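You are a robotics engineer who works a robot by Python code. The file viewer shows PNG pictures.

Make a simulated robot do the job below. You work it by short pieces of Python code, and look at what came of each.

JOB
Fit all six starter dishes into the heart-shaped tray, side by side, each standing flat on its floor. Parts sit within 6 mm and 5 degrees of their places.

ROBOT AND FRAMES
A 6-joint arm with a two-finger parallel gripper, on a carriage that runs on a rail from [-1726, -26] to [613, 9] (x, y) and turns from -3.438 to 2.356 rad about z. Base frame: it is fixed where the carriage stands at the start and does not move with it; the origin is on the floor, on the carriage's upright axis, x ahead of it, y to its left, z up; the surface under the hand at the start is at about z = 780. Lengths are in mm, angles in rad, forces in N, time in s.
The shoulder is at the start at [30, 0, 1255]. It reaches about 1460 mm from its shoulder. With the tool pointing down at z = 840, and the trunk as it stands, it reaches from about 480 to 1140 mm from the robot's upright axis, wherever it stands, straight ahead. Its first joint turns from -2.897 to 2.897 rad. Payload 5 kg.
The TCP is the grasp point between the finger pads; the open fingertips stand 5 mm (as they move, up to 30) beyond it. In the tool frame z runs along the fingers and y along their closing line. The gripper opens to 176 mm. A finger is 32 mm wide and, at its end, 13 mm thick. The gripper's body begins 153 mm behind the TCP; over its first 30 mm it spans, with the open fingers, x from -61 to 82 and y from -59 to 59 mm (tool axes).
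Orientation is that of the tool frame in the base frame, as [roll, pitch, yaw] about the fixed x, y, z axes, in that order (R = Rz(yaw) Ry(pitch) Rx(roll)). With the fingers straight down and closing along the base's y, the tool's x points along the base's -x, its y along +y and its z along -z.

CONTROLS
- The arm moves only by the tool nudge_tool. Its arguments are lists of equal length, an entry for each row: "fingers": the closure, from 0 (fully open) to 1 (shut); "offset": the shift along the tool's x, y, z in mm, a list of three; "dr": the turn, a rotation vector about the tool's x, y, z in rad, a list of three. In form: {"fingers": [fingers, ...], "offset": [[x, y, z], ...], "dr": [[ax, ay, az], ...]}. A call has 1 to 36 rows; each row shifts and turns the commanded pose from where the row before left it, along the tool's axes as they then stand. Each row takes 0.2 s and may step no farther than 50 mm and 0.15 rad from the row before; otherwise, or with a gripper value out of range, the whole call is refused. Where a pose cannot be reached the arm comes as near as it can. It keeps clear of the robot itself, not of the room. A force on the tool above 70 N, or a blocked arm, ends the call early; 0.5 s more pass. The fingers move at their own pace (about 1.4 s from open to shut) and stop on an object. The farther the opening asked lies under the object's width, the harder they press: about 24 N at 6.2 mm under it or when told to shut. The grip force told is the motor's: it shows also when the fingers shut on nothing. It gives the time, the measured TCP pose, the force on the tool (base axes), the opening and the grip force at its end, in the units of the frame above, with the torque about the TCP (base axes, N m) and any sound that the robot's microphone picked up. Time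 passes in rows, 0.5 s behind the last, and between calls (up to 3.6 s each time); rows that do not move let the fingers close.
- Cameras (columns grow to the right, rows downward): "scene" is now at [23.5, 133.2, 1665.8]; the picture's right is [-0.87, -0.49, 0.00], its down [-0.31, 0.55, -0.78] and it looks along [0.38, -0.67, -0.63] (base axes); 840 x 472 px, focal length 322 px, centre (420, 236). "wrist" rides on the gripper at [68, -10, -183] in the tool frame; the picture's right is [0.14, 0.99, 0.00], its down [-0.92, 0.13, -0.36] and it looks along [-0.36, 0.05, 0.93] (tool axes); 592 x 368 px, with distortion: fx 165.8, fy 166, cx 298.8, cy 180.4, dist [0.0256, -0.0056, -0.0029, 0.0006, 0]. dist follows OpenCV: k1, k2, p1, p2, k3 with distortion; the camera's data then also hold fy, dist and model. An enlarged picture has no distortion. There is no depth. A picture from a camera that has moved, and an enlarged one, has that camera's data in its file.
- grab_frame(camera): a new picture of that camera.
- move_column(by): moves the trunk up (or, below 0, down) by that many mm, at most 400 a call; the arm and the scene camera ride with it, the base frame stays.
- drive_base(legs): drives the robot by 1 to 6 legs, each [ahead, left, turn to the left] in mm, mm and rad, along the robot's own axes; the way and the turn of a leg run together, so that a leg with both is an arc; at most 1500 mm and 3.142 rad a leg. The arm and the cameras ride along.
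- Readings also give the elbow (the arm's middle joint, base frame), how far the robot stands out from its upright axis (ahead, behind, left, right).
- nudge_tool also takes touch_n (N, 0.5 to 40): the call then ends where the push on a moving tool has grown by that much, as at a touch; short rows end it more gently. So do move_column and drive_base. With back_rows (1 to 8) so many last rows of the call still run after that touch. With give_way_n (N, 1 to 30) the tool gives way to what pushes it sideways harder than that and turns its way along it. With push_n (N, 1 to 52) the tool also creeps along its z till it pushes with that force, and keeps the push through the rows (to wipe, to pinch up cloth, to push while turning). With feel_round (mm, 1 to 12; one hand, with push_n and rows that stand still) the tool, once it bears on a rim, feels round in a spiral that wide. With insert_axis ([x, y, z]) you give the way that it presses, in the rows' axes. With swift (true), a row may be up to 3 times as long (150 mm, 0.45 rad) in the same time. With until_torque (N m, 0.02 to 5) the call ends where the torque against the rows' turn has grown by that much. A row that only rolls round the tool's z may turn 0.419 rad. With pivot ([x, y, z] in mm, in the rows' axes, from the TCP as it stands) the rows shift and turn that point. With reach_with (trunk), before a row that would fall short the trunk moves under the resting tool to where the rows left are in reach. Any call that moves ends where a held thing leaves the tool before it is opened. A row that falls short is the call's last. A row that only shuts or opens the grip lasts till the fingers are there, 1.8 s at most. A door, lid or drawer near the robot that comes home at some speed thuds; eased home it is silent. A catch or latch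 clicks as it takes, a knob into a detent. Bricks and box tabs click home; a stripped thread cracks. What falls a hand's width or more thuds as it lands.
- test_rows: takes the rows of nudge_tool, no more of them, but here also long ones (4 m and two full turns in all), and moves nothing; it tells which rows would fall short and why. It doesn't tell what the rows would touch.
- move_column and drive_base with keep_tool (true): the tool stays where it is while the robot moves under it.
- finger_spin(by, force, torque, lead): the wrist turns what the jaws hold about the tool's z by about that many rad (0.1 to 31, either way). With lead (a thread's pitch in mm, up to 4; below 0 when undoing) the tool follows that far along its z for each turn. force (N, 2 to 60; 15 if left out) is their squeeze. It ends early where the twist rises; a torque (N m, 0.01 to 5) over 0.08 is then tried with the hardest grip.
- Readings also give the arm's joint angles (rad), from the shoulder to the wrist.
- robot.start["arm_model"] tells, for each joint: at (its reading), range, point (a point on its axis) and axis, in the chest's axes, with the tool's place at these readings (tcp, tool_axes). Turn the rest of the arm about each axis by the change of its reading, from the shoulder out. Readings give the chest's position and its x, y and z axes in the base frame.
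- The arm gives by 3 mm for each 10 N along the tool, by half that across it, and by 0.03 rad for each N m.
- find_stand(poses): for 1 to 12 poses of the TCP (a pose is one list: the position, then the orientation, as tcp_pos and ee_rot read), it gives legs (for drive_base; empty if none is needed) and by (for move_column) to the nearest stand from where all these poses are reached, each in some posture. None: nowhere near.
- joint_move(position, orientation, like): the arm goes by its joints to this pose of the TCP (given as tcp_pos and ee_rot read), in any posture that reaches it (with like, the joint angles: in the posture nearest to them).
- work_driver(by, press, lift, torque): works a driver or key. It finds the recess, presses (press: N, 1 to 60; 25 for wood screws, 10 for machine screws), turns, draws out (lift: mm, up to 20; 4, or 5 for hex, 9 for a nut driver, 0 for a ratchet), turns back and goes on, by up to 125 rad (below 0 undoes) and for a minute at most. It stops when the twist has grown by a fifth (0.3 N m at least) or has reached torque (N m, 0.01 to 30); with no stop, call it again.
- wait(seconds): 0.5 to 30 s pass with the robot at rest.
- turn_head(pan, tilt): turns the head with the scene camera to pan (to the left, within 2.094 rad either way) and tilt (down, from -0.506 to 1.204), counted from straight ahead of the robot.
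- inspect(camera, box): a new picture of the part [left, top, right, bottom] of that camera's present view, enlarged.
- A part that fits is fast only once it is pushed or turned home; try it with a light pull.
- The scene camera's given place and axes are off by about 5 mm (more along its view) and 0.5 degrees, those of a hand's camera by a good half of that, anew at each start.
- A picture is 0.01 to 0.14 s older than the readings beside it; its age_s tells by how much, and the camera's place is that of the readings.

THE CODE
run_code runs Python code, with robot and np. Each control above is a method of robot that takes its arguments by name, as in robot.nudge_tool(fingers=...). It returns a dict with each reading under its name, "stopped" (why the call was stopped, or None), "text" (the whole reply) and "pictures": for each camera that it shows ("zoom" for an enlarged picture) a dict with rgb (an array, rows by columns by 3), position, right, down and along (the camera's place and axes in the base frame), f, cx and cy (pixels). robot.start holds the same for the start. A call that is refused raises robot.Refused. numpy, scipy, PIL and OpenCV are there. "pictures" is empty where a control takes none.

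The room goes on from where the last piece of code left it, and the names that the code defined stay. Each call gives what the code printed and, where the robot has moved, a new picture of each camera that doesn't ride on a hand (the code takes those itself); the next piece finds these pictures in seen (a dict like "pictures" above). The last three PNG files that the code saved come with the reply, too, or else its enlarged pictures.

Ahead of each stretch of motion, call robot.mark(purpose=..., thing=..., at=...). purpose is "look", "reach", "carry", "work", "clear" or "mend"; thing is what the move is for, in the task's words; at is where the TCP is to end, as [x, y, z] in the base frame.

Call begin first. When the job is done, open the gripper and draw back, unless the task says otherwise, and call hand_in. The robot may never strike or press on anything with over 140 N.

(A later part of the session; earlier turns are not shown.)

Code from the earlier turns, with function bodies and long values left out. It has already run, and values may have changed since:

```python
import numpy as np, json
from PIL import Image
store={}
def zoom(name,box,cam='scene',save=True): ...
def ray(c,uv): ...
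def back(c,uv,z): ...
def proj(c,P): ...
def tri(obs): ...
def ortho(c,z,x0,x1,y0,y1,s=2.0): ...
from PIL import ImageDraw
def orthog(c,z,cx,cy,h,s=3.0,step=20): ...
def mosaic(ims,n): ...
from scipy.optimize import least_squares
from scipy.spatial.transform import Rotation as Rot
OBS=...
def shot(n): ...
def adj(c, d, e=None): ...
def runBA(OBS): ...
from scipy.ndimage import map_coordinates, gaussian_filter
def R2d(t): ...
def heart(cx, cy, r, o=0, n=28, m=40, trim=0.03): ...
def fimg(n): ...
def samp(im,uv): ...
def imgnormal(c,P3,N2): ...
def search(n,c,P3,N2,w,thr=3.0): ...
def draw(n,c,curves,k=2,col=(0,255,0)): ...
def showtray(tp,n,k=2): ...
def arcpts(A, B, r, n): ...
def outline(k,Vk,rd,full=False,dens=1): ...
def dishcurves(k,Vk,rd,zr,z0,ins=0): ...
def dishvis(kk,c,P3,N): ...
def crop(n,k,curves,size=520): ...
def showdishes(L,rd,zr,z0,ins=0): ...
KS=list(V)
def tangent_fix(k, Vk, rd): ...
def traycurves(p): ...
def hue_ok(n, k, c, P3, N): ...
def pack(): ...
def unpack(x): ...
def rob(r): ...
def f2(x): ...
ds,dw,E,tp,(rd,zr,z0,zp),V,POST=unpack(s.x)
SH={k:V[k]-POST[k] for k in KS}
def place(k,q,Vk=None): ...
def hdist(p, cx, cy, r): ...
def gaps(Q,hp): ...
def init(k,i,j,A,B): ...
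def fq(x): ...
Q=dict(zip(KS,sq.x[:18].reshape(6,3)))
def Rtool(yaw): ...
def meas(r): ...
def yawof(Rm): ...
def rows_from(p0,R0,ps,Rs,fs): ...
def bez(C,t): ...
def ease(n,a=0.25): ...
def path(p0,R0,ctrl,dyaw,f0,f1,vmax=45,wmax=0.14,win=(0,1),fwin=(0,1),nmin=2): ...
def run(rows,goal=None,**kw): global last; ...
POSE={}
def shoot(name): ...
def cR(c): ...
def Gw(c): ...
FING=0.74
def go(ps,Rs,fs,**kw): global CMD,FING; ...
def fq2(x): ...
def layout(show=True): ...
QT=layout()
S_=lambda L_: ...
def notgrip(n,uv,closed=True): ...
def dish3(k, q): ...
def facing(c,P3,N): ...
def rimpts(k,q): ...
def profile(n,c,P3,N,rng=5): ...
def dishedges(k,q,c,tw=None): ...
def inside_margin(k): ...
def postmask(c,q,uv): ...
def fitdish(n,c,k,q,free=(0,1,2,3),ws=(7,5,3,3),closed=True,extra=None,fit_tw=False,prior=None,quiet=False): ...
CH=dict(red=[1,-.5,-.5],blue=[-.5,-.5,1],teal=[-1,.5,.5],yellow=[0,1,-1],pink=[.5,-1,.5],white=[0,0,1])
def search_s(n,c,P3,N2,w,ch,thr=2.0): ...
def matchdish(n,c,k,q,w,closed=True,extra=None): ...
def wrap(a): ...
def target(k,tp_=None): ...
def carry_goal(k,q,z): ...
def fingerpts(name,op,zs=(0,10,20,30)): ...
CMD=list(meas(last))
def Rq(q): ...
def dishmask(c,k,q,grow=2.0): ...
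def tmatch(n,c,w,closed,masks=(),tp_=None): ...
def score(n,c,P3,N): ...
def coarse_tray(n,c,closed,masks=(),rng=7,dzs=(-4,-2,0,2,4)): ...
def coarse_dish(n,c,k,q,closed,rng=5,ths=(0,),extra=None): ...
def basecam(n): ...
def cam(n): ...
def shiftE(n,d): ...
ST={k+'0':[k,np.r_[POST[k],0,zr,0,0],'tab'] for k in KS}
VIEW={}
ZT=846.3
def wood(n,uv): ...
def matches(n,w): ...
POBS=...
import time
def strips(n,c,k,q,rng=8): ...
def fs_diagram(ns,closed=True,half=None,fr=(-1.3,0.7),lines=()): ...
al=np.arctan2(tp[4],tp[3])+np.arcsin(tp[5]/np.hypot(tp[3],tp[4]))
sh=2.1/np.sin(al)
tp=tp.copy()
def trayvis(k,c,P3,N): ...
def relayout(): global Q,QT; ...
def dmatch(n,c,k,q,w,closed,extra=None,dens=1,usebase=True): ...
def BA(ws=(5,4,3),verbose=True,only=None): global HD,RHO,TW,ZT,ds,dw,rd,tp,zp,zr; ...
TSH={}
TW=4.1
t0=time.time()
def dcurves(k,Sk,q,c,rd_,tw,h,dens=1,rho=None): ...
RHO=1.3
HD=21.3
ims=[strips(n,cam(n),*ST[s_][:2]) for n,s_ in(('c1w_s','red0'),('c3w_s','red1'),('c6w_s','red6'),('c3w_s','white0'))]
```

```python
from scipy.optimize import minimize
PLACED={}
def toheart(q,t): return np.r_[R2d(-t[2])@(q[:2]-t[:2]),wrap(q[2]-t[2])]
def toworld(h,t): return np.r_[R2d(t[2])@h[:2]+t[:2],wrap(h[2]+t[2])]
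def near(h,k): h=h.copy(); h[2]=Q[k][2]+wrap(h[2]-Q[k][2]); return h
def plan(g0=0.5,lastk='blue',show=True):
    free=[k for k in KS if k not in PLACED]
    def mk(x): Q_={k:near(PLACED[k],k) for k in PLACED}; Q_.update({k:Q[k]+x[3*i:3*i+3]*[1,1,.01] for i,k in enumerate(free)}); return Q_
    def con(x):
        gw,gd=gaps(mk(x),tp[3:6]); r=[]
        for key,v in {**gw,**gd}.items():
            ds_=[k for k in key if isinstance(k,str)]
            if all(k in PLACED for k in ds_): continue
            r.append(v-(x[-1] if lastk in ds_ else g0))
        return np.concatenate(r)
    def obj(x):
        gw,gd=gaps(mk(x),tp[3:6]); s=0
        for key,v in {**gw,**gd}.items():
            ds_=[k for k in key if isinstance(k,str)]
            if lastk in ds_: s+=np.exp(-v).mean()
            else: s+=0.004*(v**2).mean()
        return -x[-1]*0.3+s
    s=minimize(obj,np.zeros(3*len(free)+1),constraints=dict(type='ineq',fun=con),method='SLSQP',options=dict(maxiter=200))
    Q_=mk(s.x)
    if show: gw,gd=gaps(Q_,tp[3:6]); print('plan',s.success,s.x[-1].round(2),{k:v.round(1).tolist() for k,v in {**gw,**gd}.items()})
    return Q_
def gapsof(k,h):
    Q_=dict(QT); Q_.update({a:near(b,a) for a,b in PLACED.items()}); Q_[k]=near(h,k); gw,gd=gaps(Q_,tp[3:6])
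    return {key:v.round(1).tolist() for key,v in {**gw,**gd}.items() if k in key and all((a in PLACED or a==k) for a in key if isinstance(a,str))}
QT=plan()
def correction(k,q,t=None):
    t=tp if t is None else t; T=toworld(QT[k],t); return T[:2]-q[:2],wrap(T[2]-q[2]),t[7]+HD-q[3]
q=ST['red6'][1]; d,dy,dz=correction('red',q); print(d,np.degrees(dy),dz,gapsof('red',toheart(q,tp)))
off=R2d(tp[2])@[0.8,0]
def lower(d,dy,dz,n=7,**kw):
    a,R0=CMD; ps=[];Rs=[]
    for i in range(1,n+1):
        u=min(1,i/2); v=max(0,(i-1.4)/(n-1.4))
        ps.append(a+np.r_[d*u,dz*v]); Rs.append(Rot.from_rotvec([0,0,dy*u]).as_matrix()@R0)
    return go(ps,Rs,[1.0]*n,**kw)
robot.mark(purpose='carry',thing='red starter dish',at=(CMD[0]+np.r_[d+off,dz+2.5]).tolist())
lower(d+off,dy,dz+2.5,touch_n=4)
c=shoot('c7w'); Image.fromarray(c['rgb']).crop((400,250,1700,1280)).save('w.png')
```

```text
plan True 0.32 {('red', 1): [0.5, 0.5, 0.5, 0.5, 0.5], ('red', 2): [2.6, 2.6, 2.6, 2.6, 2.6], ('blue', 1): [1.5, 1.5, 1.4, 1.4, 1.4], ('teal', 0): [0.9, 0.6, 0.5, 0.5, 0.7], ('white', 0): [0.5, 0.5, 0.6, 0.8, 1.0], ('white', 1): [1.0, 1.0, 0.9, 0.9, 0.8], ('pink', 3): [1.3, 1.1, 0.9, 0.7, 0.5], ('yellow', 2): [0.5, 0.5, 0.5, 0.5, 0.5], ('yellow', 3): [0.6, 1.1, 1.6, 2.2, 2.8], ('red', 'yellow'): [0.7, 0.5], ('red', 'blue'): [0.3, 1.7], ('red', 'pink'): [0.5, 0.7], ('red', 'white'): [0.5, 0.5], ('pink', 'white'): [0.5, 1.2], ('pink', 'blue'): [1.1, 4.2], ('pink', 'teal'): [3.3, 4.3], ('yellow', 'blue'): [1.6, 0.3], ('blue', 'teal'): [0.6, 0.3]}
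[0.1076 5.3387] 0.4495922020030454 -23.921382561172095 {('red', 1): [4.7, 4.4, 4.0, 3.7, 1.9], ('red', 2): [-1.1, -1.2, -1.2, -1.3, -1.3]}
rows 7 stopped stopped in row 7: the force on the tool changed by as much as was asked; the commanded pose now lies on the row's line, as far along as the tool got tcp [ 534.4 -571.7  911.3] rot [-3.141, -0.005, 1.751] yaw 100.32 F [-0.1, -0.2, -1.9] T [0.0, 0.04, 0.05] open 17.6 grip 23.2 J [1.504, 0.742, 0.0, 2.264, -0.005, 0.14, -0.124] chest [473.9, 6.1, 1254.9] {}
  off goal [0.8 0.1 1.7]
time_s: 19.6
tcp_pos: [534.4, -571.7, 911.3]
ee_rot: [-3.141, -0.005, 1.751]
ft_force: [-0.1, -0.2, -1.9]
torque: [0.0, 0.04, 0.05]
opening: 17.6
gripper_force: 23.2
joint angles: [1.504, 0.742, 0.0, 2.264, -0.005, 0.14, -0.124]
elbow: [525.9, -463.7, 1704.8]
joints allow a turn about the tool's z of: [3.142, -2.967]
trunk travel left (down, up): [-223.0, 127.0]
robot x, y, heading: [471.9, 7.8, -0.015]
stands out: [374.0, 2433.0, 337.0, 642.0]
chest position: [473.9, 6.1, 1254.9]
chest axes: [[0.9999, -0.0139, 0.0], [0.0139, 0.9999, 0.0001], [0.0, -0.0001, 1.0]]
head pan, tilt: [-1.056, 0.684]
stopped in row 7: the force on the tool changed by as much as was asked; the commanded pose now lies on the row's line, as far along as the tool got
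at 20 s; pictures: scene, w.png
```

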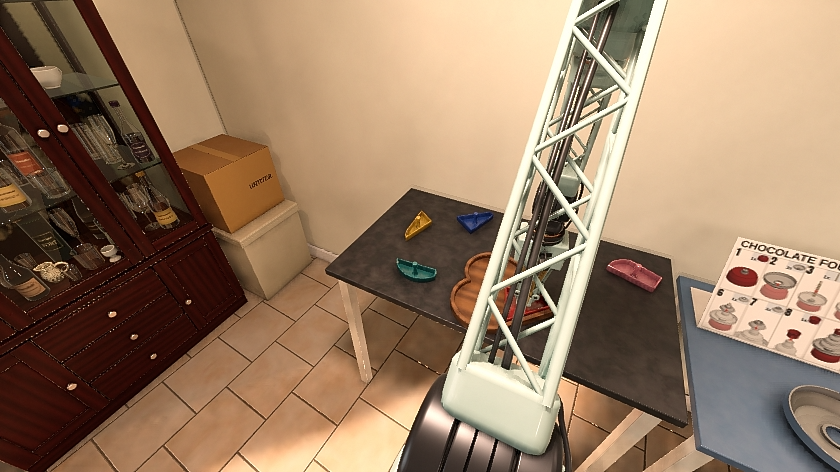

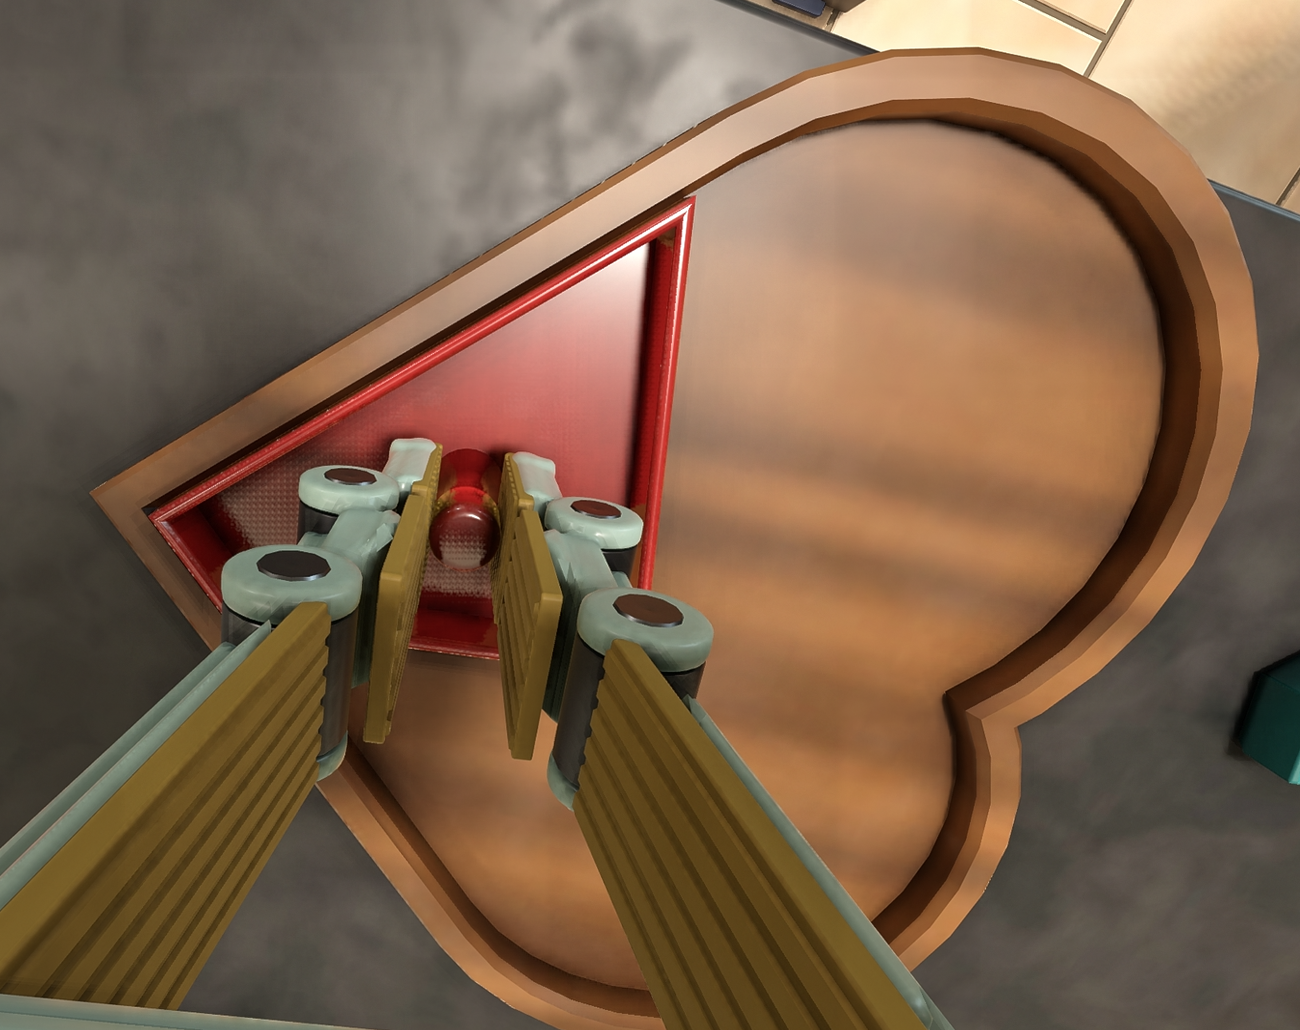

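```python
def addview(name,closed,held=None,others=(),tray=True,rng=4,ep=0):
    # held: (state,dish,q guess); others: existing state names
    n=name+'_s'; E[name]=np.zeros(6); st=list(others)
    if held: ST[held[0]]=[held[1],np.array(held[2],float),held[3] if len(held)>3 else None]; st=[held[0]]+st
    if tray:
        ms=[dishmask(cam(n),*ST[s_][:2],4) for s_ in st]
        d,sc,m=coarse_tray(n,cam(n),closed,ms,rng=rng,dzs=(-1.5,0,1.5)); print('tray shift',d,round(sc,2),m); shiftE(n,-d)
    if held:
        q=coarse_dish(n,cam(n),held[1],ST[held[0]][1],closed,rng=4,ths=(-.02,-.01,0,.01,.02)); print('held shift',q-ST[held[0]][1]); ST[held[0]][1]=q
    VIEW[n]=dict(closed=closed,st=st,tray=tray,held=held[0] if held and closed else None,tray_ep=ep)
def coarse_dish(n,c,k,q,closed,rng=5,ths=(0,),extra=None):
    best=[]; im=fimg(n)
    for th in ths:
        qq=np.array(q,float); qq[2]+=th; C,N,f_,ids=dcurves(k,SH[k],qq,c,rd,TW,HD); X=np.where((f_>0)[:,None],C['inn'],C['out']); uv=proj(c,X)
        ok=notgrip(n,uv,closed)&postmask(c,qq,uv)&(uv[:,1]<1200)&(uv[:,0]>20)&(uv[:,0]<1740)&(uv[:,1]>20)
        if extra is not None: ok&=extra(uv)
        Xm=C['out']-np.c_[N,0*f_]*1.5
        X=X[ok];Xm=Xm[ok];N=N[ok];inn=f_[ok]>0; uv0,nr,_=imgnormal(c,X,N)
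        for dx in np.arange(-rng,rng+.1,.5):
            for dy in np.arange(-rng,rng+.1,.5):
                uv=proj(c,X+[dx,dy,0]); d=samp(im,uv-1.8*nr)-samp(im,uv+1.8*nr)
                best.append((np.where(inn,np.sqrt(np.linalg.norm(d,axis=1))*0.5,np.sqrt(np.maximum(d@np.array(CH[k]),0))).mean(),dx,dy,th))
    best.sort(reverse=True); _,dx,dy,th=best[0]; return np.array(q,float)+[dx,dy,th,0,0,0]
def heldguess(prev_state,prev_view,name):
    # the dish rides with the camera
    q=ST[prev_state][1]; c0=cam(prev_view+'_s'); c1=cam(name+'_s'); A=cR(c1)@cR(c0).T
    p=c1['position']+A@(q[[0,1,3]]-c0['position']); Rm=A@Rq(q); yaw=np.arctan2(Rm[1,0],Rm[0,0]); t=Rot.from_matrix(Rm@Rot.from_rotvec([0,0,-yaw]).as_matrix()).as_rotvec()
    return np.array([p[0],p[1],yaw,p[2],t[0],t[1]])
addview('c7w',True,('red7','red',heldguess('red6','c6w','c7w')))
BA(ws=(3.5,2.5),only=['c6w','c7w'])
q=ST['red7'][1]; print('\nabove floor',q[3]-HD-tp[7],gapsof('red',toheart(q,tp)))
mosaic([strips('c7w_s',cam('c7w_s'),'red',q)],1).save('m1.png')
Image.fromarray(store['c7w_s']['rgb']).crop((470,400,1150,900)).resize((1700,1250),Image.LANCZOS).save('m2.png')
```

```text
tray shift [1.6 0.9 0. ] 7.35 200
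held shift [-1.5 -1.   0.   0.   0.   0. ]
dw [3.3509 2.5423 0.4756 0.004  0.0043 0.0014] 
tp [ 450.27  -606.035    0.049  196.455   65.18    92.569   13.502  857.217  869.48   873.546    2.385    2.173] 
g [ 91.5294   4.0584  19.2121 846.3132  47.8304   0.6698] [0.467  0.0868 0.2493 2.2229 0.4059 0.1627] {}
c6w [ 0.7  0.5 -0.2] [-1.   0.5 -0.1] | c7w [-0.5 -0.2  0.5] [-0.5 -0.6  0.6] | 
c6w_s tray [('floor', 38, -0.1, 0.3), ('cham', 94, -0.0, 0.3), ('itop', 100, 0.2, 0.3), ('sh', 31, -0.2, 0.2)]
c6w_s red6 [('out', 42, 0.0, 0.0), ('inn', 44, 0.0, 0.1)]
c7w_s tray [('floor', 33, -0.1, 0.4), ('cham', 62, 0.0, 0.3), ('itop', 73, 0.1, 0.3), ('otop', 3, -0.0, 0.3), ('sh', 35, -0.1, 0.2)]
c7w_s red7 [('out', 42, -0.0, 0.1), ('inn', 43, 0.0, 0.1)]
red6 [ 536.6 -577.5] -50.96 900.7 [0.05 0.05] | red7 [ 535.6 -572.9] -50.38 881.4 [0.02 0.01] | 
above floor 4.962496682405003 {('red', 1): [-0.1, -0.0, 0.1, 0.2, 0.3], ('red', 2): [1.4, 1.4, 1.4, 1.5, 1.5]}
at 20 s; pictures: m1.png, m2.png
```

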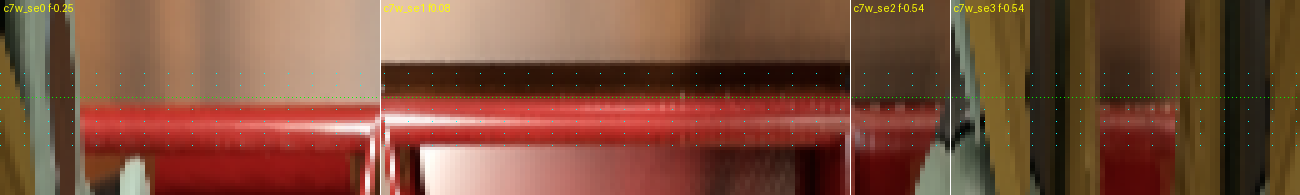

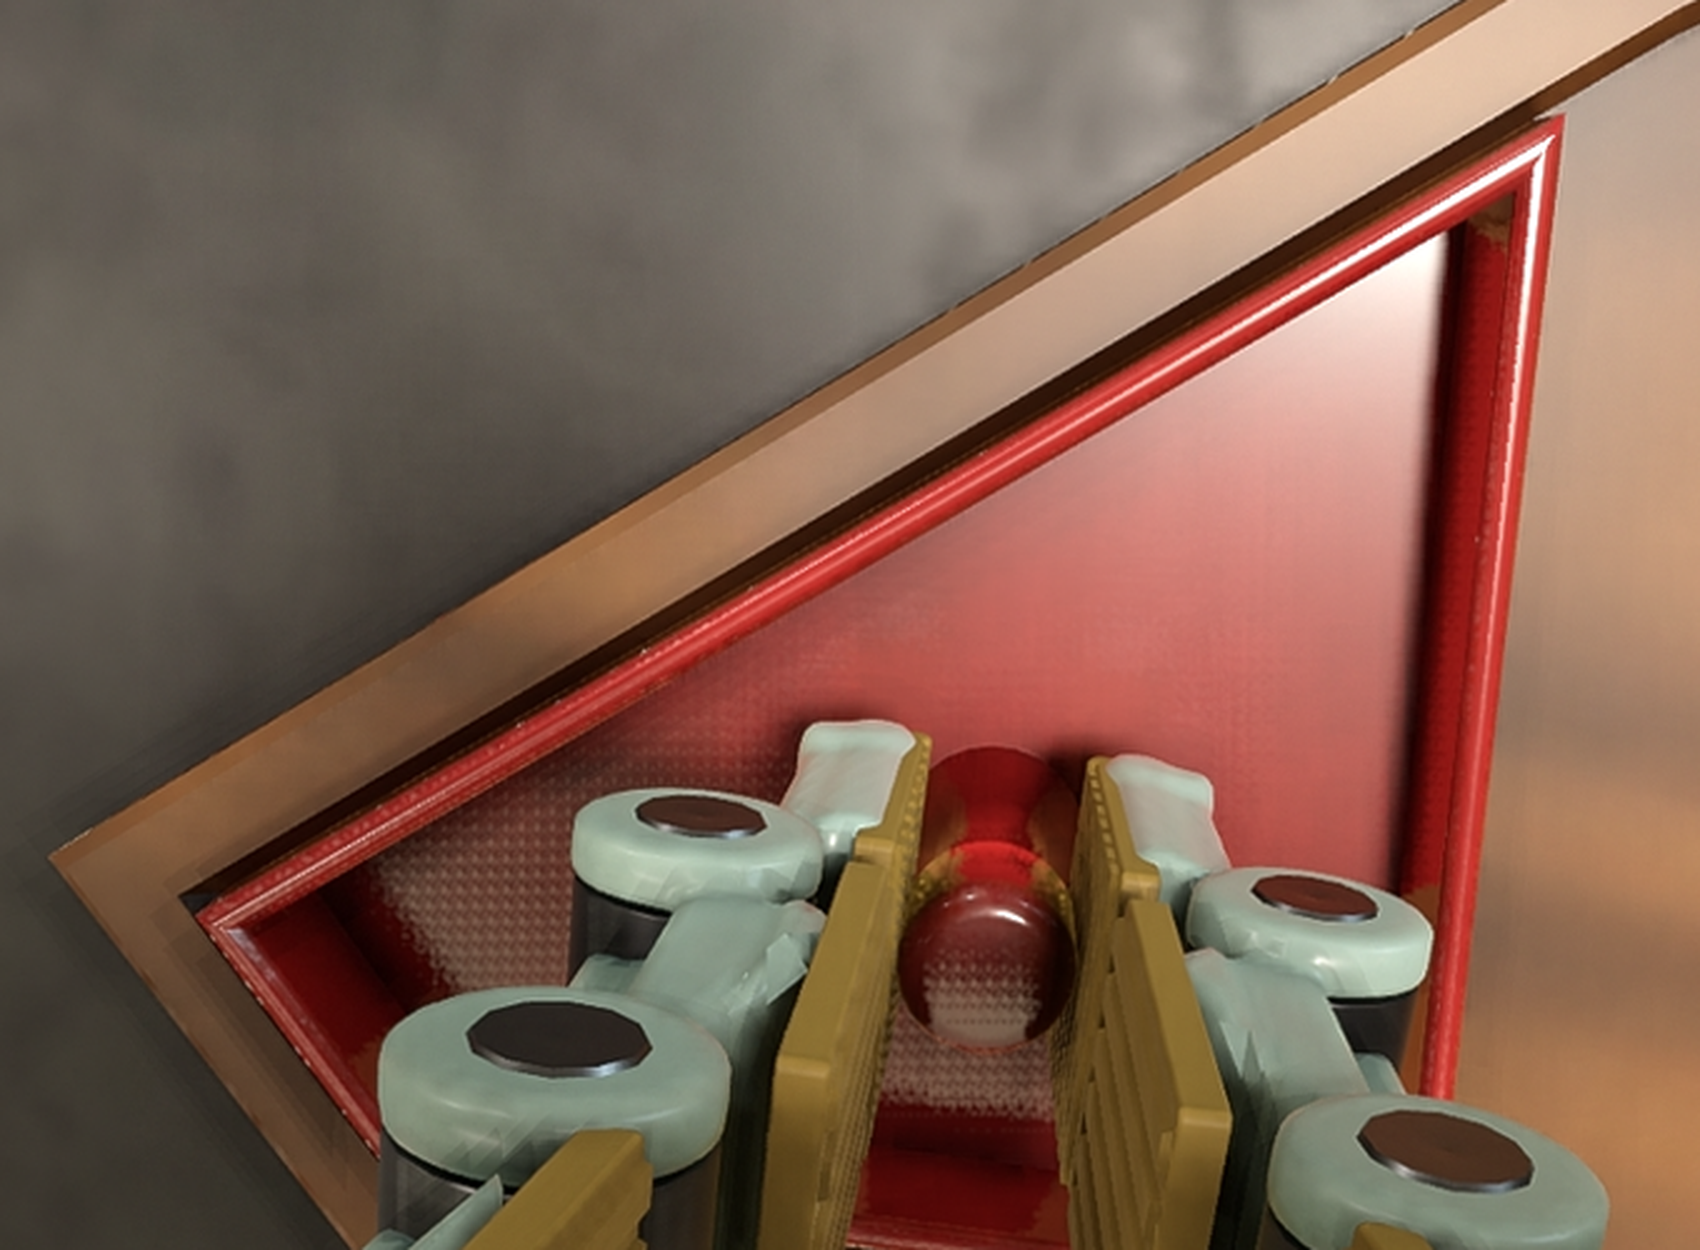

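```python
def go(ps,Rs,fs,**kw):
    global CMD,FING
    a=CMD[0].copy(); rows=rows_from(CMD[0],CMD[1],ps,Rs,fs); r=run(rows,ps[-1],**kw)
    if r['stopped'] is None: CMD=[np.array(ps[-1]),Rs[-1]]
    elif 'row\'s line' in r['stopped']:
        import re; i=int(re.search(r'row (\d+)',r['stopped']).group(1))-1; pts=np.r_[[a],ps[:i+1]]; m=meas(r)[0]
        cand=np.vstack([np.linspace(A,B,20) for A,B in zip(pts[:-1],pts[1:])]); CMD=[cand[np.linalg.norm(cand-m,axis=1).argmin()],Rs[i]]
    else: CMD=list(meas(r)); print(r['text'])
    FING=fs[-1]; return r
CMD=[np.array([533.6,-571.8,911.0]),Rtool(np.radians(100.25))]
a=CMD[0]; o=np.array([0.3,-0.3,0])
ps=[a+o+[0,0,-z] for z in(1.2,2.4,3.6,4.6,5.6,6.6,7.6,8.6)]
robot.mark(purpose='carry',thing='red starter dish',at=(a+o+[0,0,-5.5]).tolist())
go(ps,[CMD[1]]*len(ps),[1.0]*len(ps),touch_n=4)
c=shoot('c8w'); addview('c8w',True,('red8','red',heldguess('red7','c7w','c8w')),rng=2.8)
BA(ws=(3.5,2.5),only=['c8w'])
q=ST['red8'][1]; print('\nabove floor',q[3]-HD-tp[7],gapsof('red',toheart(q,tp)),CMD[0])
```

```text
rows 8 stopped stopped in row 2: the force on the tool changed by as much as was asked; the commanded pose now lies on the row's line, as far along as the tool got tcp [ 534.4 -571.7  911.1] rot [-3.141, -0.005, 1.751] yaw 100.32 F [0.7, 0.5, -1.0] T [0.01, -0.01, 0.02] open 17.6 grip 23.5 J [1.504, 0.742, 0.0, 2.264, -0.005, 0.14, -0.124] chest [473.9, 6.2, 1255.0] {}
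  off goal [0.5 0.4 8.7]
tray shift [0.7 0.7 0. ] 7.37 198
held shift [-0.5 -0.5  0.   0.   0.   0. ]
dw [3.1621 2.7188 0.6084 0.0038 0.0038 0.0009] 
tp [ 450.202 -606.417    0.05   196.58    65.197   92.572   13.486  857.258  869.517  873.574    2.392    2.108] 
g [ 91.6809   4.0333  19.147  846.3904  47.8084   0.7037] [0.4633 0.0869 0.2489 2.0385 0.4053 0.1627] {}
c8w [-0.4 -0.1  0.4] [-0.4 -0.2  0.3] | 
c8w_s tray [('floor', 33, -0.1, 0.4), ('cham', 62, 0.1, 0.3), ('itop', 70, 0.1, 0.3), ('otop', 3, 0.2, 0.2), ('sh', 35, -0.2, 0.2)]
c8w_s red8 [('out', 42, -0.1, 0.1), ('inn', 44, 0.0, 0.0)]
red8 [ 535.8 -573.3] -50.38 881.0 [0.02 0.05] | 
above floor 4.595615811983407 {('red', 1): [-0.1, 0.0, 0.1, 0.3, 0.4], ('red', 2): [1.4, 1.4, 1.4, 1.5, 1.5]} [ 533.6158 -571.8158  910.9368]
at 21 s; pictures: scene, 185_zoom.png, 186_zoom.png, 187_zoom.png
```

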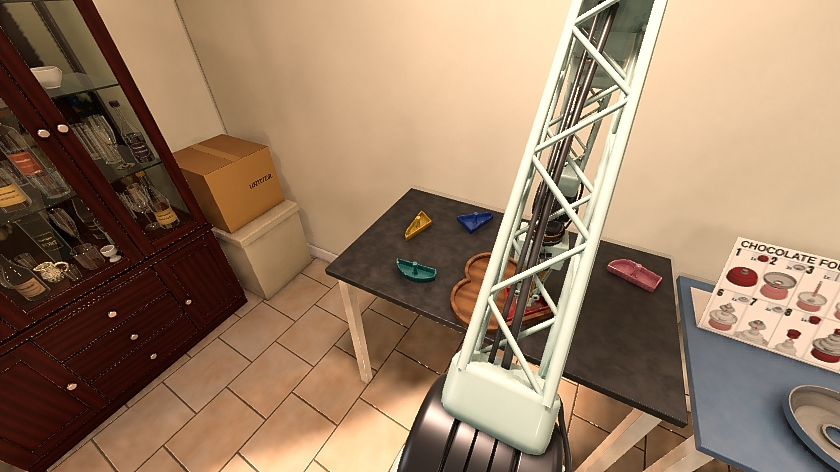

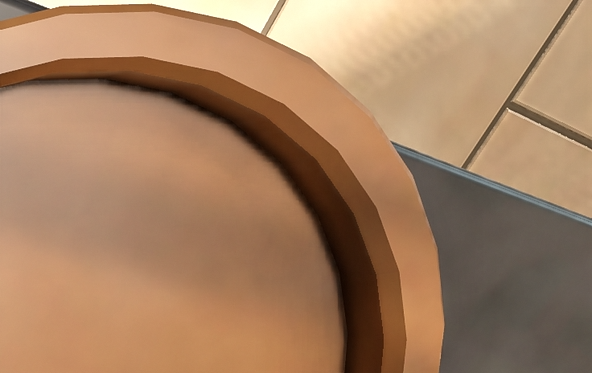

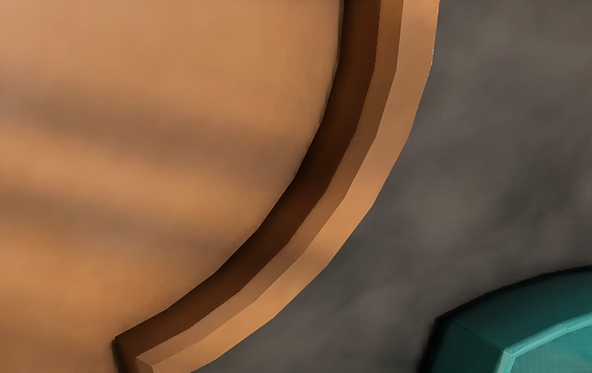

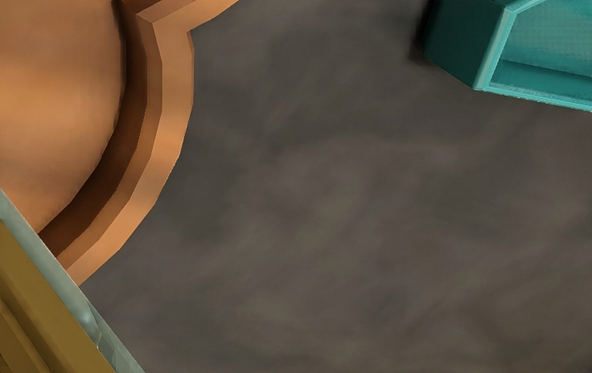

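```python
def sweep(n1,n2,box,zs,s=2.0,sig=(1.5,10)):
    out=[]
    for z in zs:
        A=[ortho(cam(n),z,*box,s).astype(np.float32).mean(2) for n in(n1,n2)]
        A=[np.log(a+10) for a in A]; A=[gaussian_filter(a,sig[0])-gaussian_filter(a,sig[1]) for a in A]; A=[a[10:-10,10:-10] for a in A]
        best=np.corrcoef(A[0].ravel(),A[1].ravel())[0,1]; out.append(best)
    out=np.array(out); return zs[out.argmax()],out.max().round(2)
zs=np.arange(832,870,0.5)
for n1,n2,box in[('c1w_s','c3w_s',(270,380,-780,-680)),('c4w_s','c3w_s',(250,340,-760,-680)),('c2w_s','c3w_s',(260,330,-760,-680)),('c6w_s','c3w_s',(385,440,-540,-460)),('c7w_s','c3w_s',(385,440,-540,-460)),('c7w_s','c3w_s',(340,420,-680,-640)),('c7w_s','c1w_s',(330,400,-760,-680))]:
    print(n1,n2,sweep(n1,n2,box,zs))
for n1,n2,box in[('c7w_s','bw_t5',(615,690,-570,-480)),('c7w_s','a_tray',(615,690,-570,-480)),('c7w_s','a_tray',(630,700,-640,-500)),('bw_tray','a_tray',(560,680,-700,-500))]:
    print(n1,n2,sweep(n1,n2,box,np.arange(845,875,.5),sig=(3,14)))
def tray_outer(n,pt):
    c=cam(n); P3=np.array([[*pt,z] for z in np.arange(836,876,2.)]); uv=proj(c,P3); k=8; m=uv.mean(0); h=55 if not n.endswith('_s') else 55
    im=Image.fromarray(store[n]['rgb']).crop((int(m[0]-h),int(m[1]-h),int(m[0]+h),int(m[1]+h))).resize((2*h*k,2*h*k),Image.LANCZOS); d=ImageDraw.Draw(im)
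    for p,(u,v) in zip(P3,(uv+0.5-[int(m[0]-h),int(m[1]-h)])*k): d.ellipse([u-2,v-2,u+2,v+2],fill='lime'); d.text((u+8,v-5),'%d'%p[2],fill='white')
    return im
al=np.arctan2(tp[4],tp[3])+np.arcsin(tp[5]/np.hypot(tp[3],tp[4])); tip=tp[:2]+R2d(tp[2])@[-tp[6]/np.sin(al),0]
vs=lambda s_,i:(R2d(ST[s_][1][2])@SH[ST[s_][0]][i]+ST[s_][1][:2])
mosaic([tray_outer('a_tray',tip),tray_outer('c1w_s',tip),tray_outer('c3w_s',vs('white0',3)),tray_outer('a_right',vs('white0',3))],2).save('m1.png')
```

```text
c1w_s c3w_s (np.float64(843.0), np.float64(0.24))
c4w_s c3w_s (np.float64(843.0), np.float64(0.37))
c2w_s c3w_s (np.float64(844.0), np.float64(0.56))
c6w_s c3w_s (np.float64(869.5), np.float64(0.19))
c7w_s c3w_s (np.float64(869.5), np.float64(0.31))
c7w_s c3w_s (np.float64(842.0), np.float64(0.82))
c7w_s c1w_s (np.float64(850.0), np.float64(0.17))
c7w_s bw_t5 (np.float64(856.5), np.float64(0.08))
c7w_s a_tray (np.float64(857.5), np.float64(0.99))
c7w_s a_tray (np.float64(858.5), np.float64(0.85))
bw_tray a_tray (np.float64(857.0), np.float64(0.98))
at 21 s; pictures: m1.png
```

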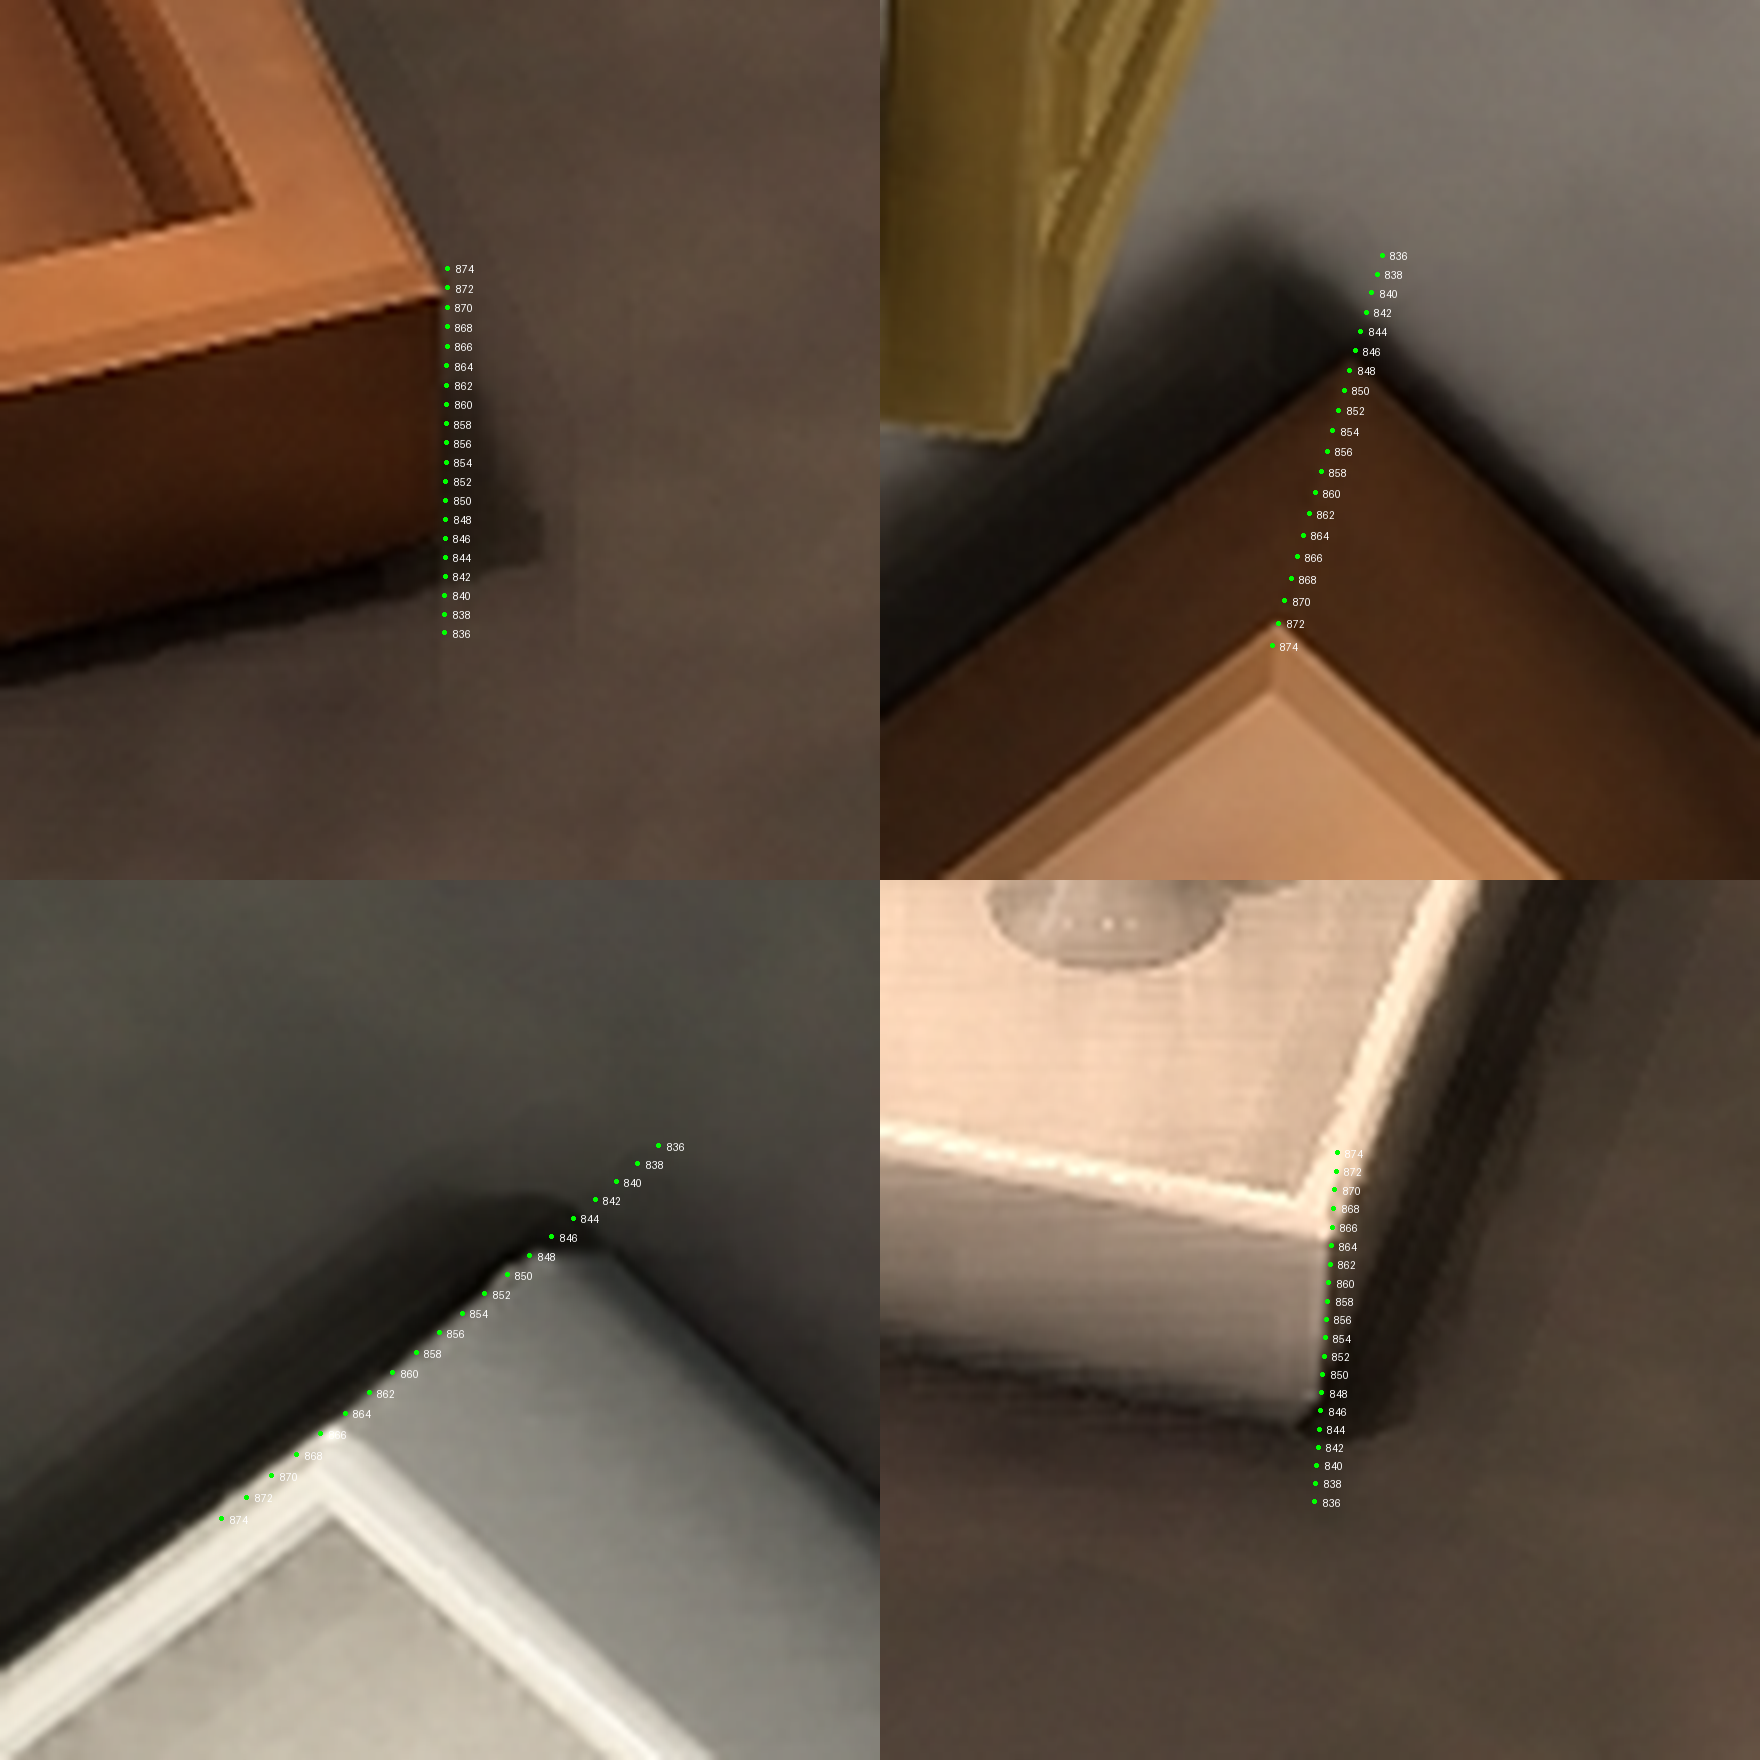

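```python
def post_in_cam(state,view):
    q=ST[state][1]; c=cam(view+'_s'); return cR(c).T@(np.array([q[0],q[1],q[3]])-c['position'])
for s_,v in(('red2','c2w'),('red4','c4w'),('red6','c6w'),('red8','c8w')):
    q=ST[s_][1]; p,Rm=POSE[v]; print(post_in_cam(s_,v),Rm.T@(q[[0,1,3]]-p))
c=cam('c8w_s'); p,Rm=POSE['c8w']; o=Rm.T@(c['position']-p); a_,b_=(ray(c,[[842,693],[905,703]])@Rm)
print('tips',(o+a_*(16-o[0])/a_[0]).round(1),(o+b_*(16-o[0])/b_[0]).round(1))
PLACED['red']=toheart(ST['red8'][1],tp)
def release_and_go(k,nxt,dyaw=0,zh=972,ztr=985):
    a=CMD[0].copy(); R0=CMD[1]
    robot.mark(purpose='clear',thing=k+' starter dish',at=(a+[0,0,45]).tolist())
    goal=np.r_[ST[nxt+'0'][1][:2],zh]
    ps,Rs,fs=path(a,R0,[a+[0,0,70],a+[0,0,110],np.r_[goal[:2],ztr+15],goal],dyaw,0.80,0.76,vmax=45,win=(0.15,0.95),fwin=(0.3,0.6))
    print(np.array(ps).round(0).tolist())
    return [a]+ps,[R0]+Rs,[0.80]+fs,goal
ps,Rs,fs,goal=release_and_go('red','white')
print(robot.test_rows(**rows_from(*CMD,ps,Rs,fs))['text'])
```

```text
[ -3.5966 -15.6781 231.4231] [-3.859   1.0686 37.4578]
[ -3.2958 -13.1474 223.0509] [-2.821   1.191  30.3603]
[ -3.298  -13.1294 223.0106] [-2.1301  2.2798 28.79  ]
[ -3.3226 -13.0551 222.9439] [-1.9829  1.0941 30.0889]
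tips [16.  -8.1 21.7] [16.   8.4 20.3]
[[534.0, -572.0, 924.0], [533.0, -578.0, 953.0], [531.0, -611.0, 981.0], [527.0, -654.0, 993.0], [524.0, -698.0, 997.0], [521.0, -743.0, 998.0], [517.0, -787.0, 997.0], [514.0, -832.0, 994.0], [511.0, -876.0, 987.0], [509.0, -904.0, 980.0], [508.0, -914.0, 972.0]]
every row is in reach
at 21 s; pictures: scene
```

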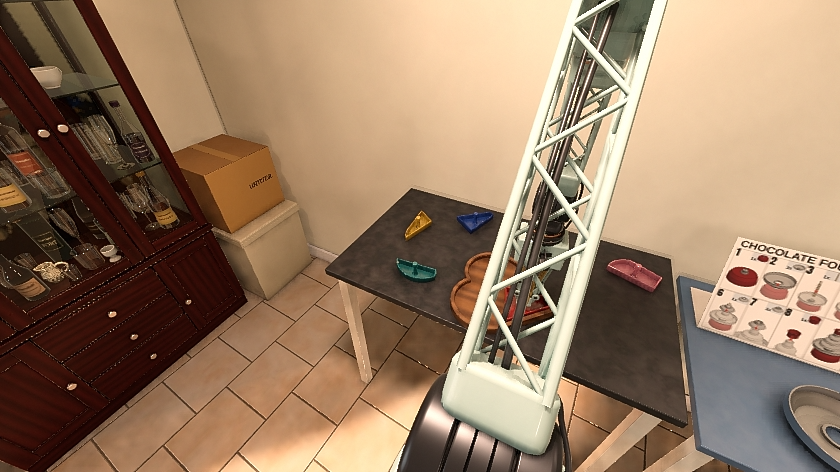

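```python
def release(k,h=48):
    a=CMD[0].copy(); R0=CMD[1]
    robot.mark(purpose='clear',thing=k+' starter dish',at=(a+[0,0,h]).tolist())
    zs=[0,8,26,42,h]
    return go([a+[0,0,z] for z in zs],[R0]*5,[0.80]*5)
def reach(nxt,dyaw=0,zh=962,up=25):
    a=CMD[0].copy(); goal=np.r_[ST[nxt+'0'][1][:2],zh]
    ps,Rs,fs=path(*CMD,[a*0.8+goal*0.2+[0,0,up],a*0.1+goal*0.9+[0,0,up],goal],dyaw,FING,0.76,vmax=45,win=(0.0,0.95))
    robot.mark(purpose='reach',thing=nxt+' starter dish',at=goal.tolist())
    return go(ps,Rs,fs)
release('red'); c=shoot('c9w'); Image.fromarray(c['rgb']).crop((400,250,1700,1280)).save('w1.png')
reach('white'); c=shoot('d1w'); Image.fromarray(c['rgb']).crop((400,250,1400,1100)).save('w2.png')
```

```text
rows 5 stopped None tcp [ 535.3 -571.7  960.7] rot [-3.141, -0.004, 1.751] yaw 100.32 F [-0.1, 0.3, 0.7] T [-0.04, -0.03, -0.01] open 35.7 grip 0.1 J [1.503, 0.658, 0.0, 2.26, -0.003, 0.225, -0.122] chest [473.9, 6.4, 1255.0] {}
  off goal [1.7 0.1 1.8]
rows 10 stopped None tcp [ 507.1 -911.2  959.9] rot [-3.14, 0.002, 1.753] yaw 100.44 F [0.4, 0.6, -0.3] T [-0.01, 0.0, -0.02] open 41.5 grip 0.0 J [1.552, 0.949, 0.0, 1.412, -0.002, 0.778, -0.175] chest [473.9, 6.2, 1255.0] {}
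  off goal [-0.7  3.  -2.1]
at 25 s; pictures: scene, w1.png, w2.png
```

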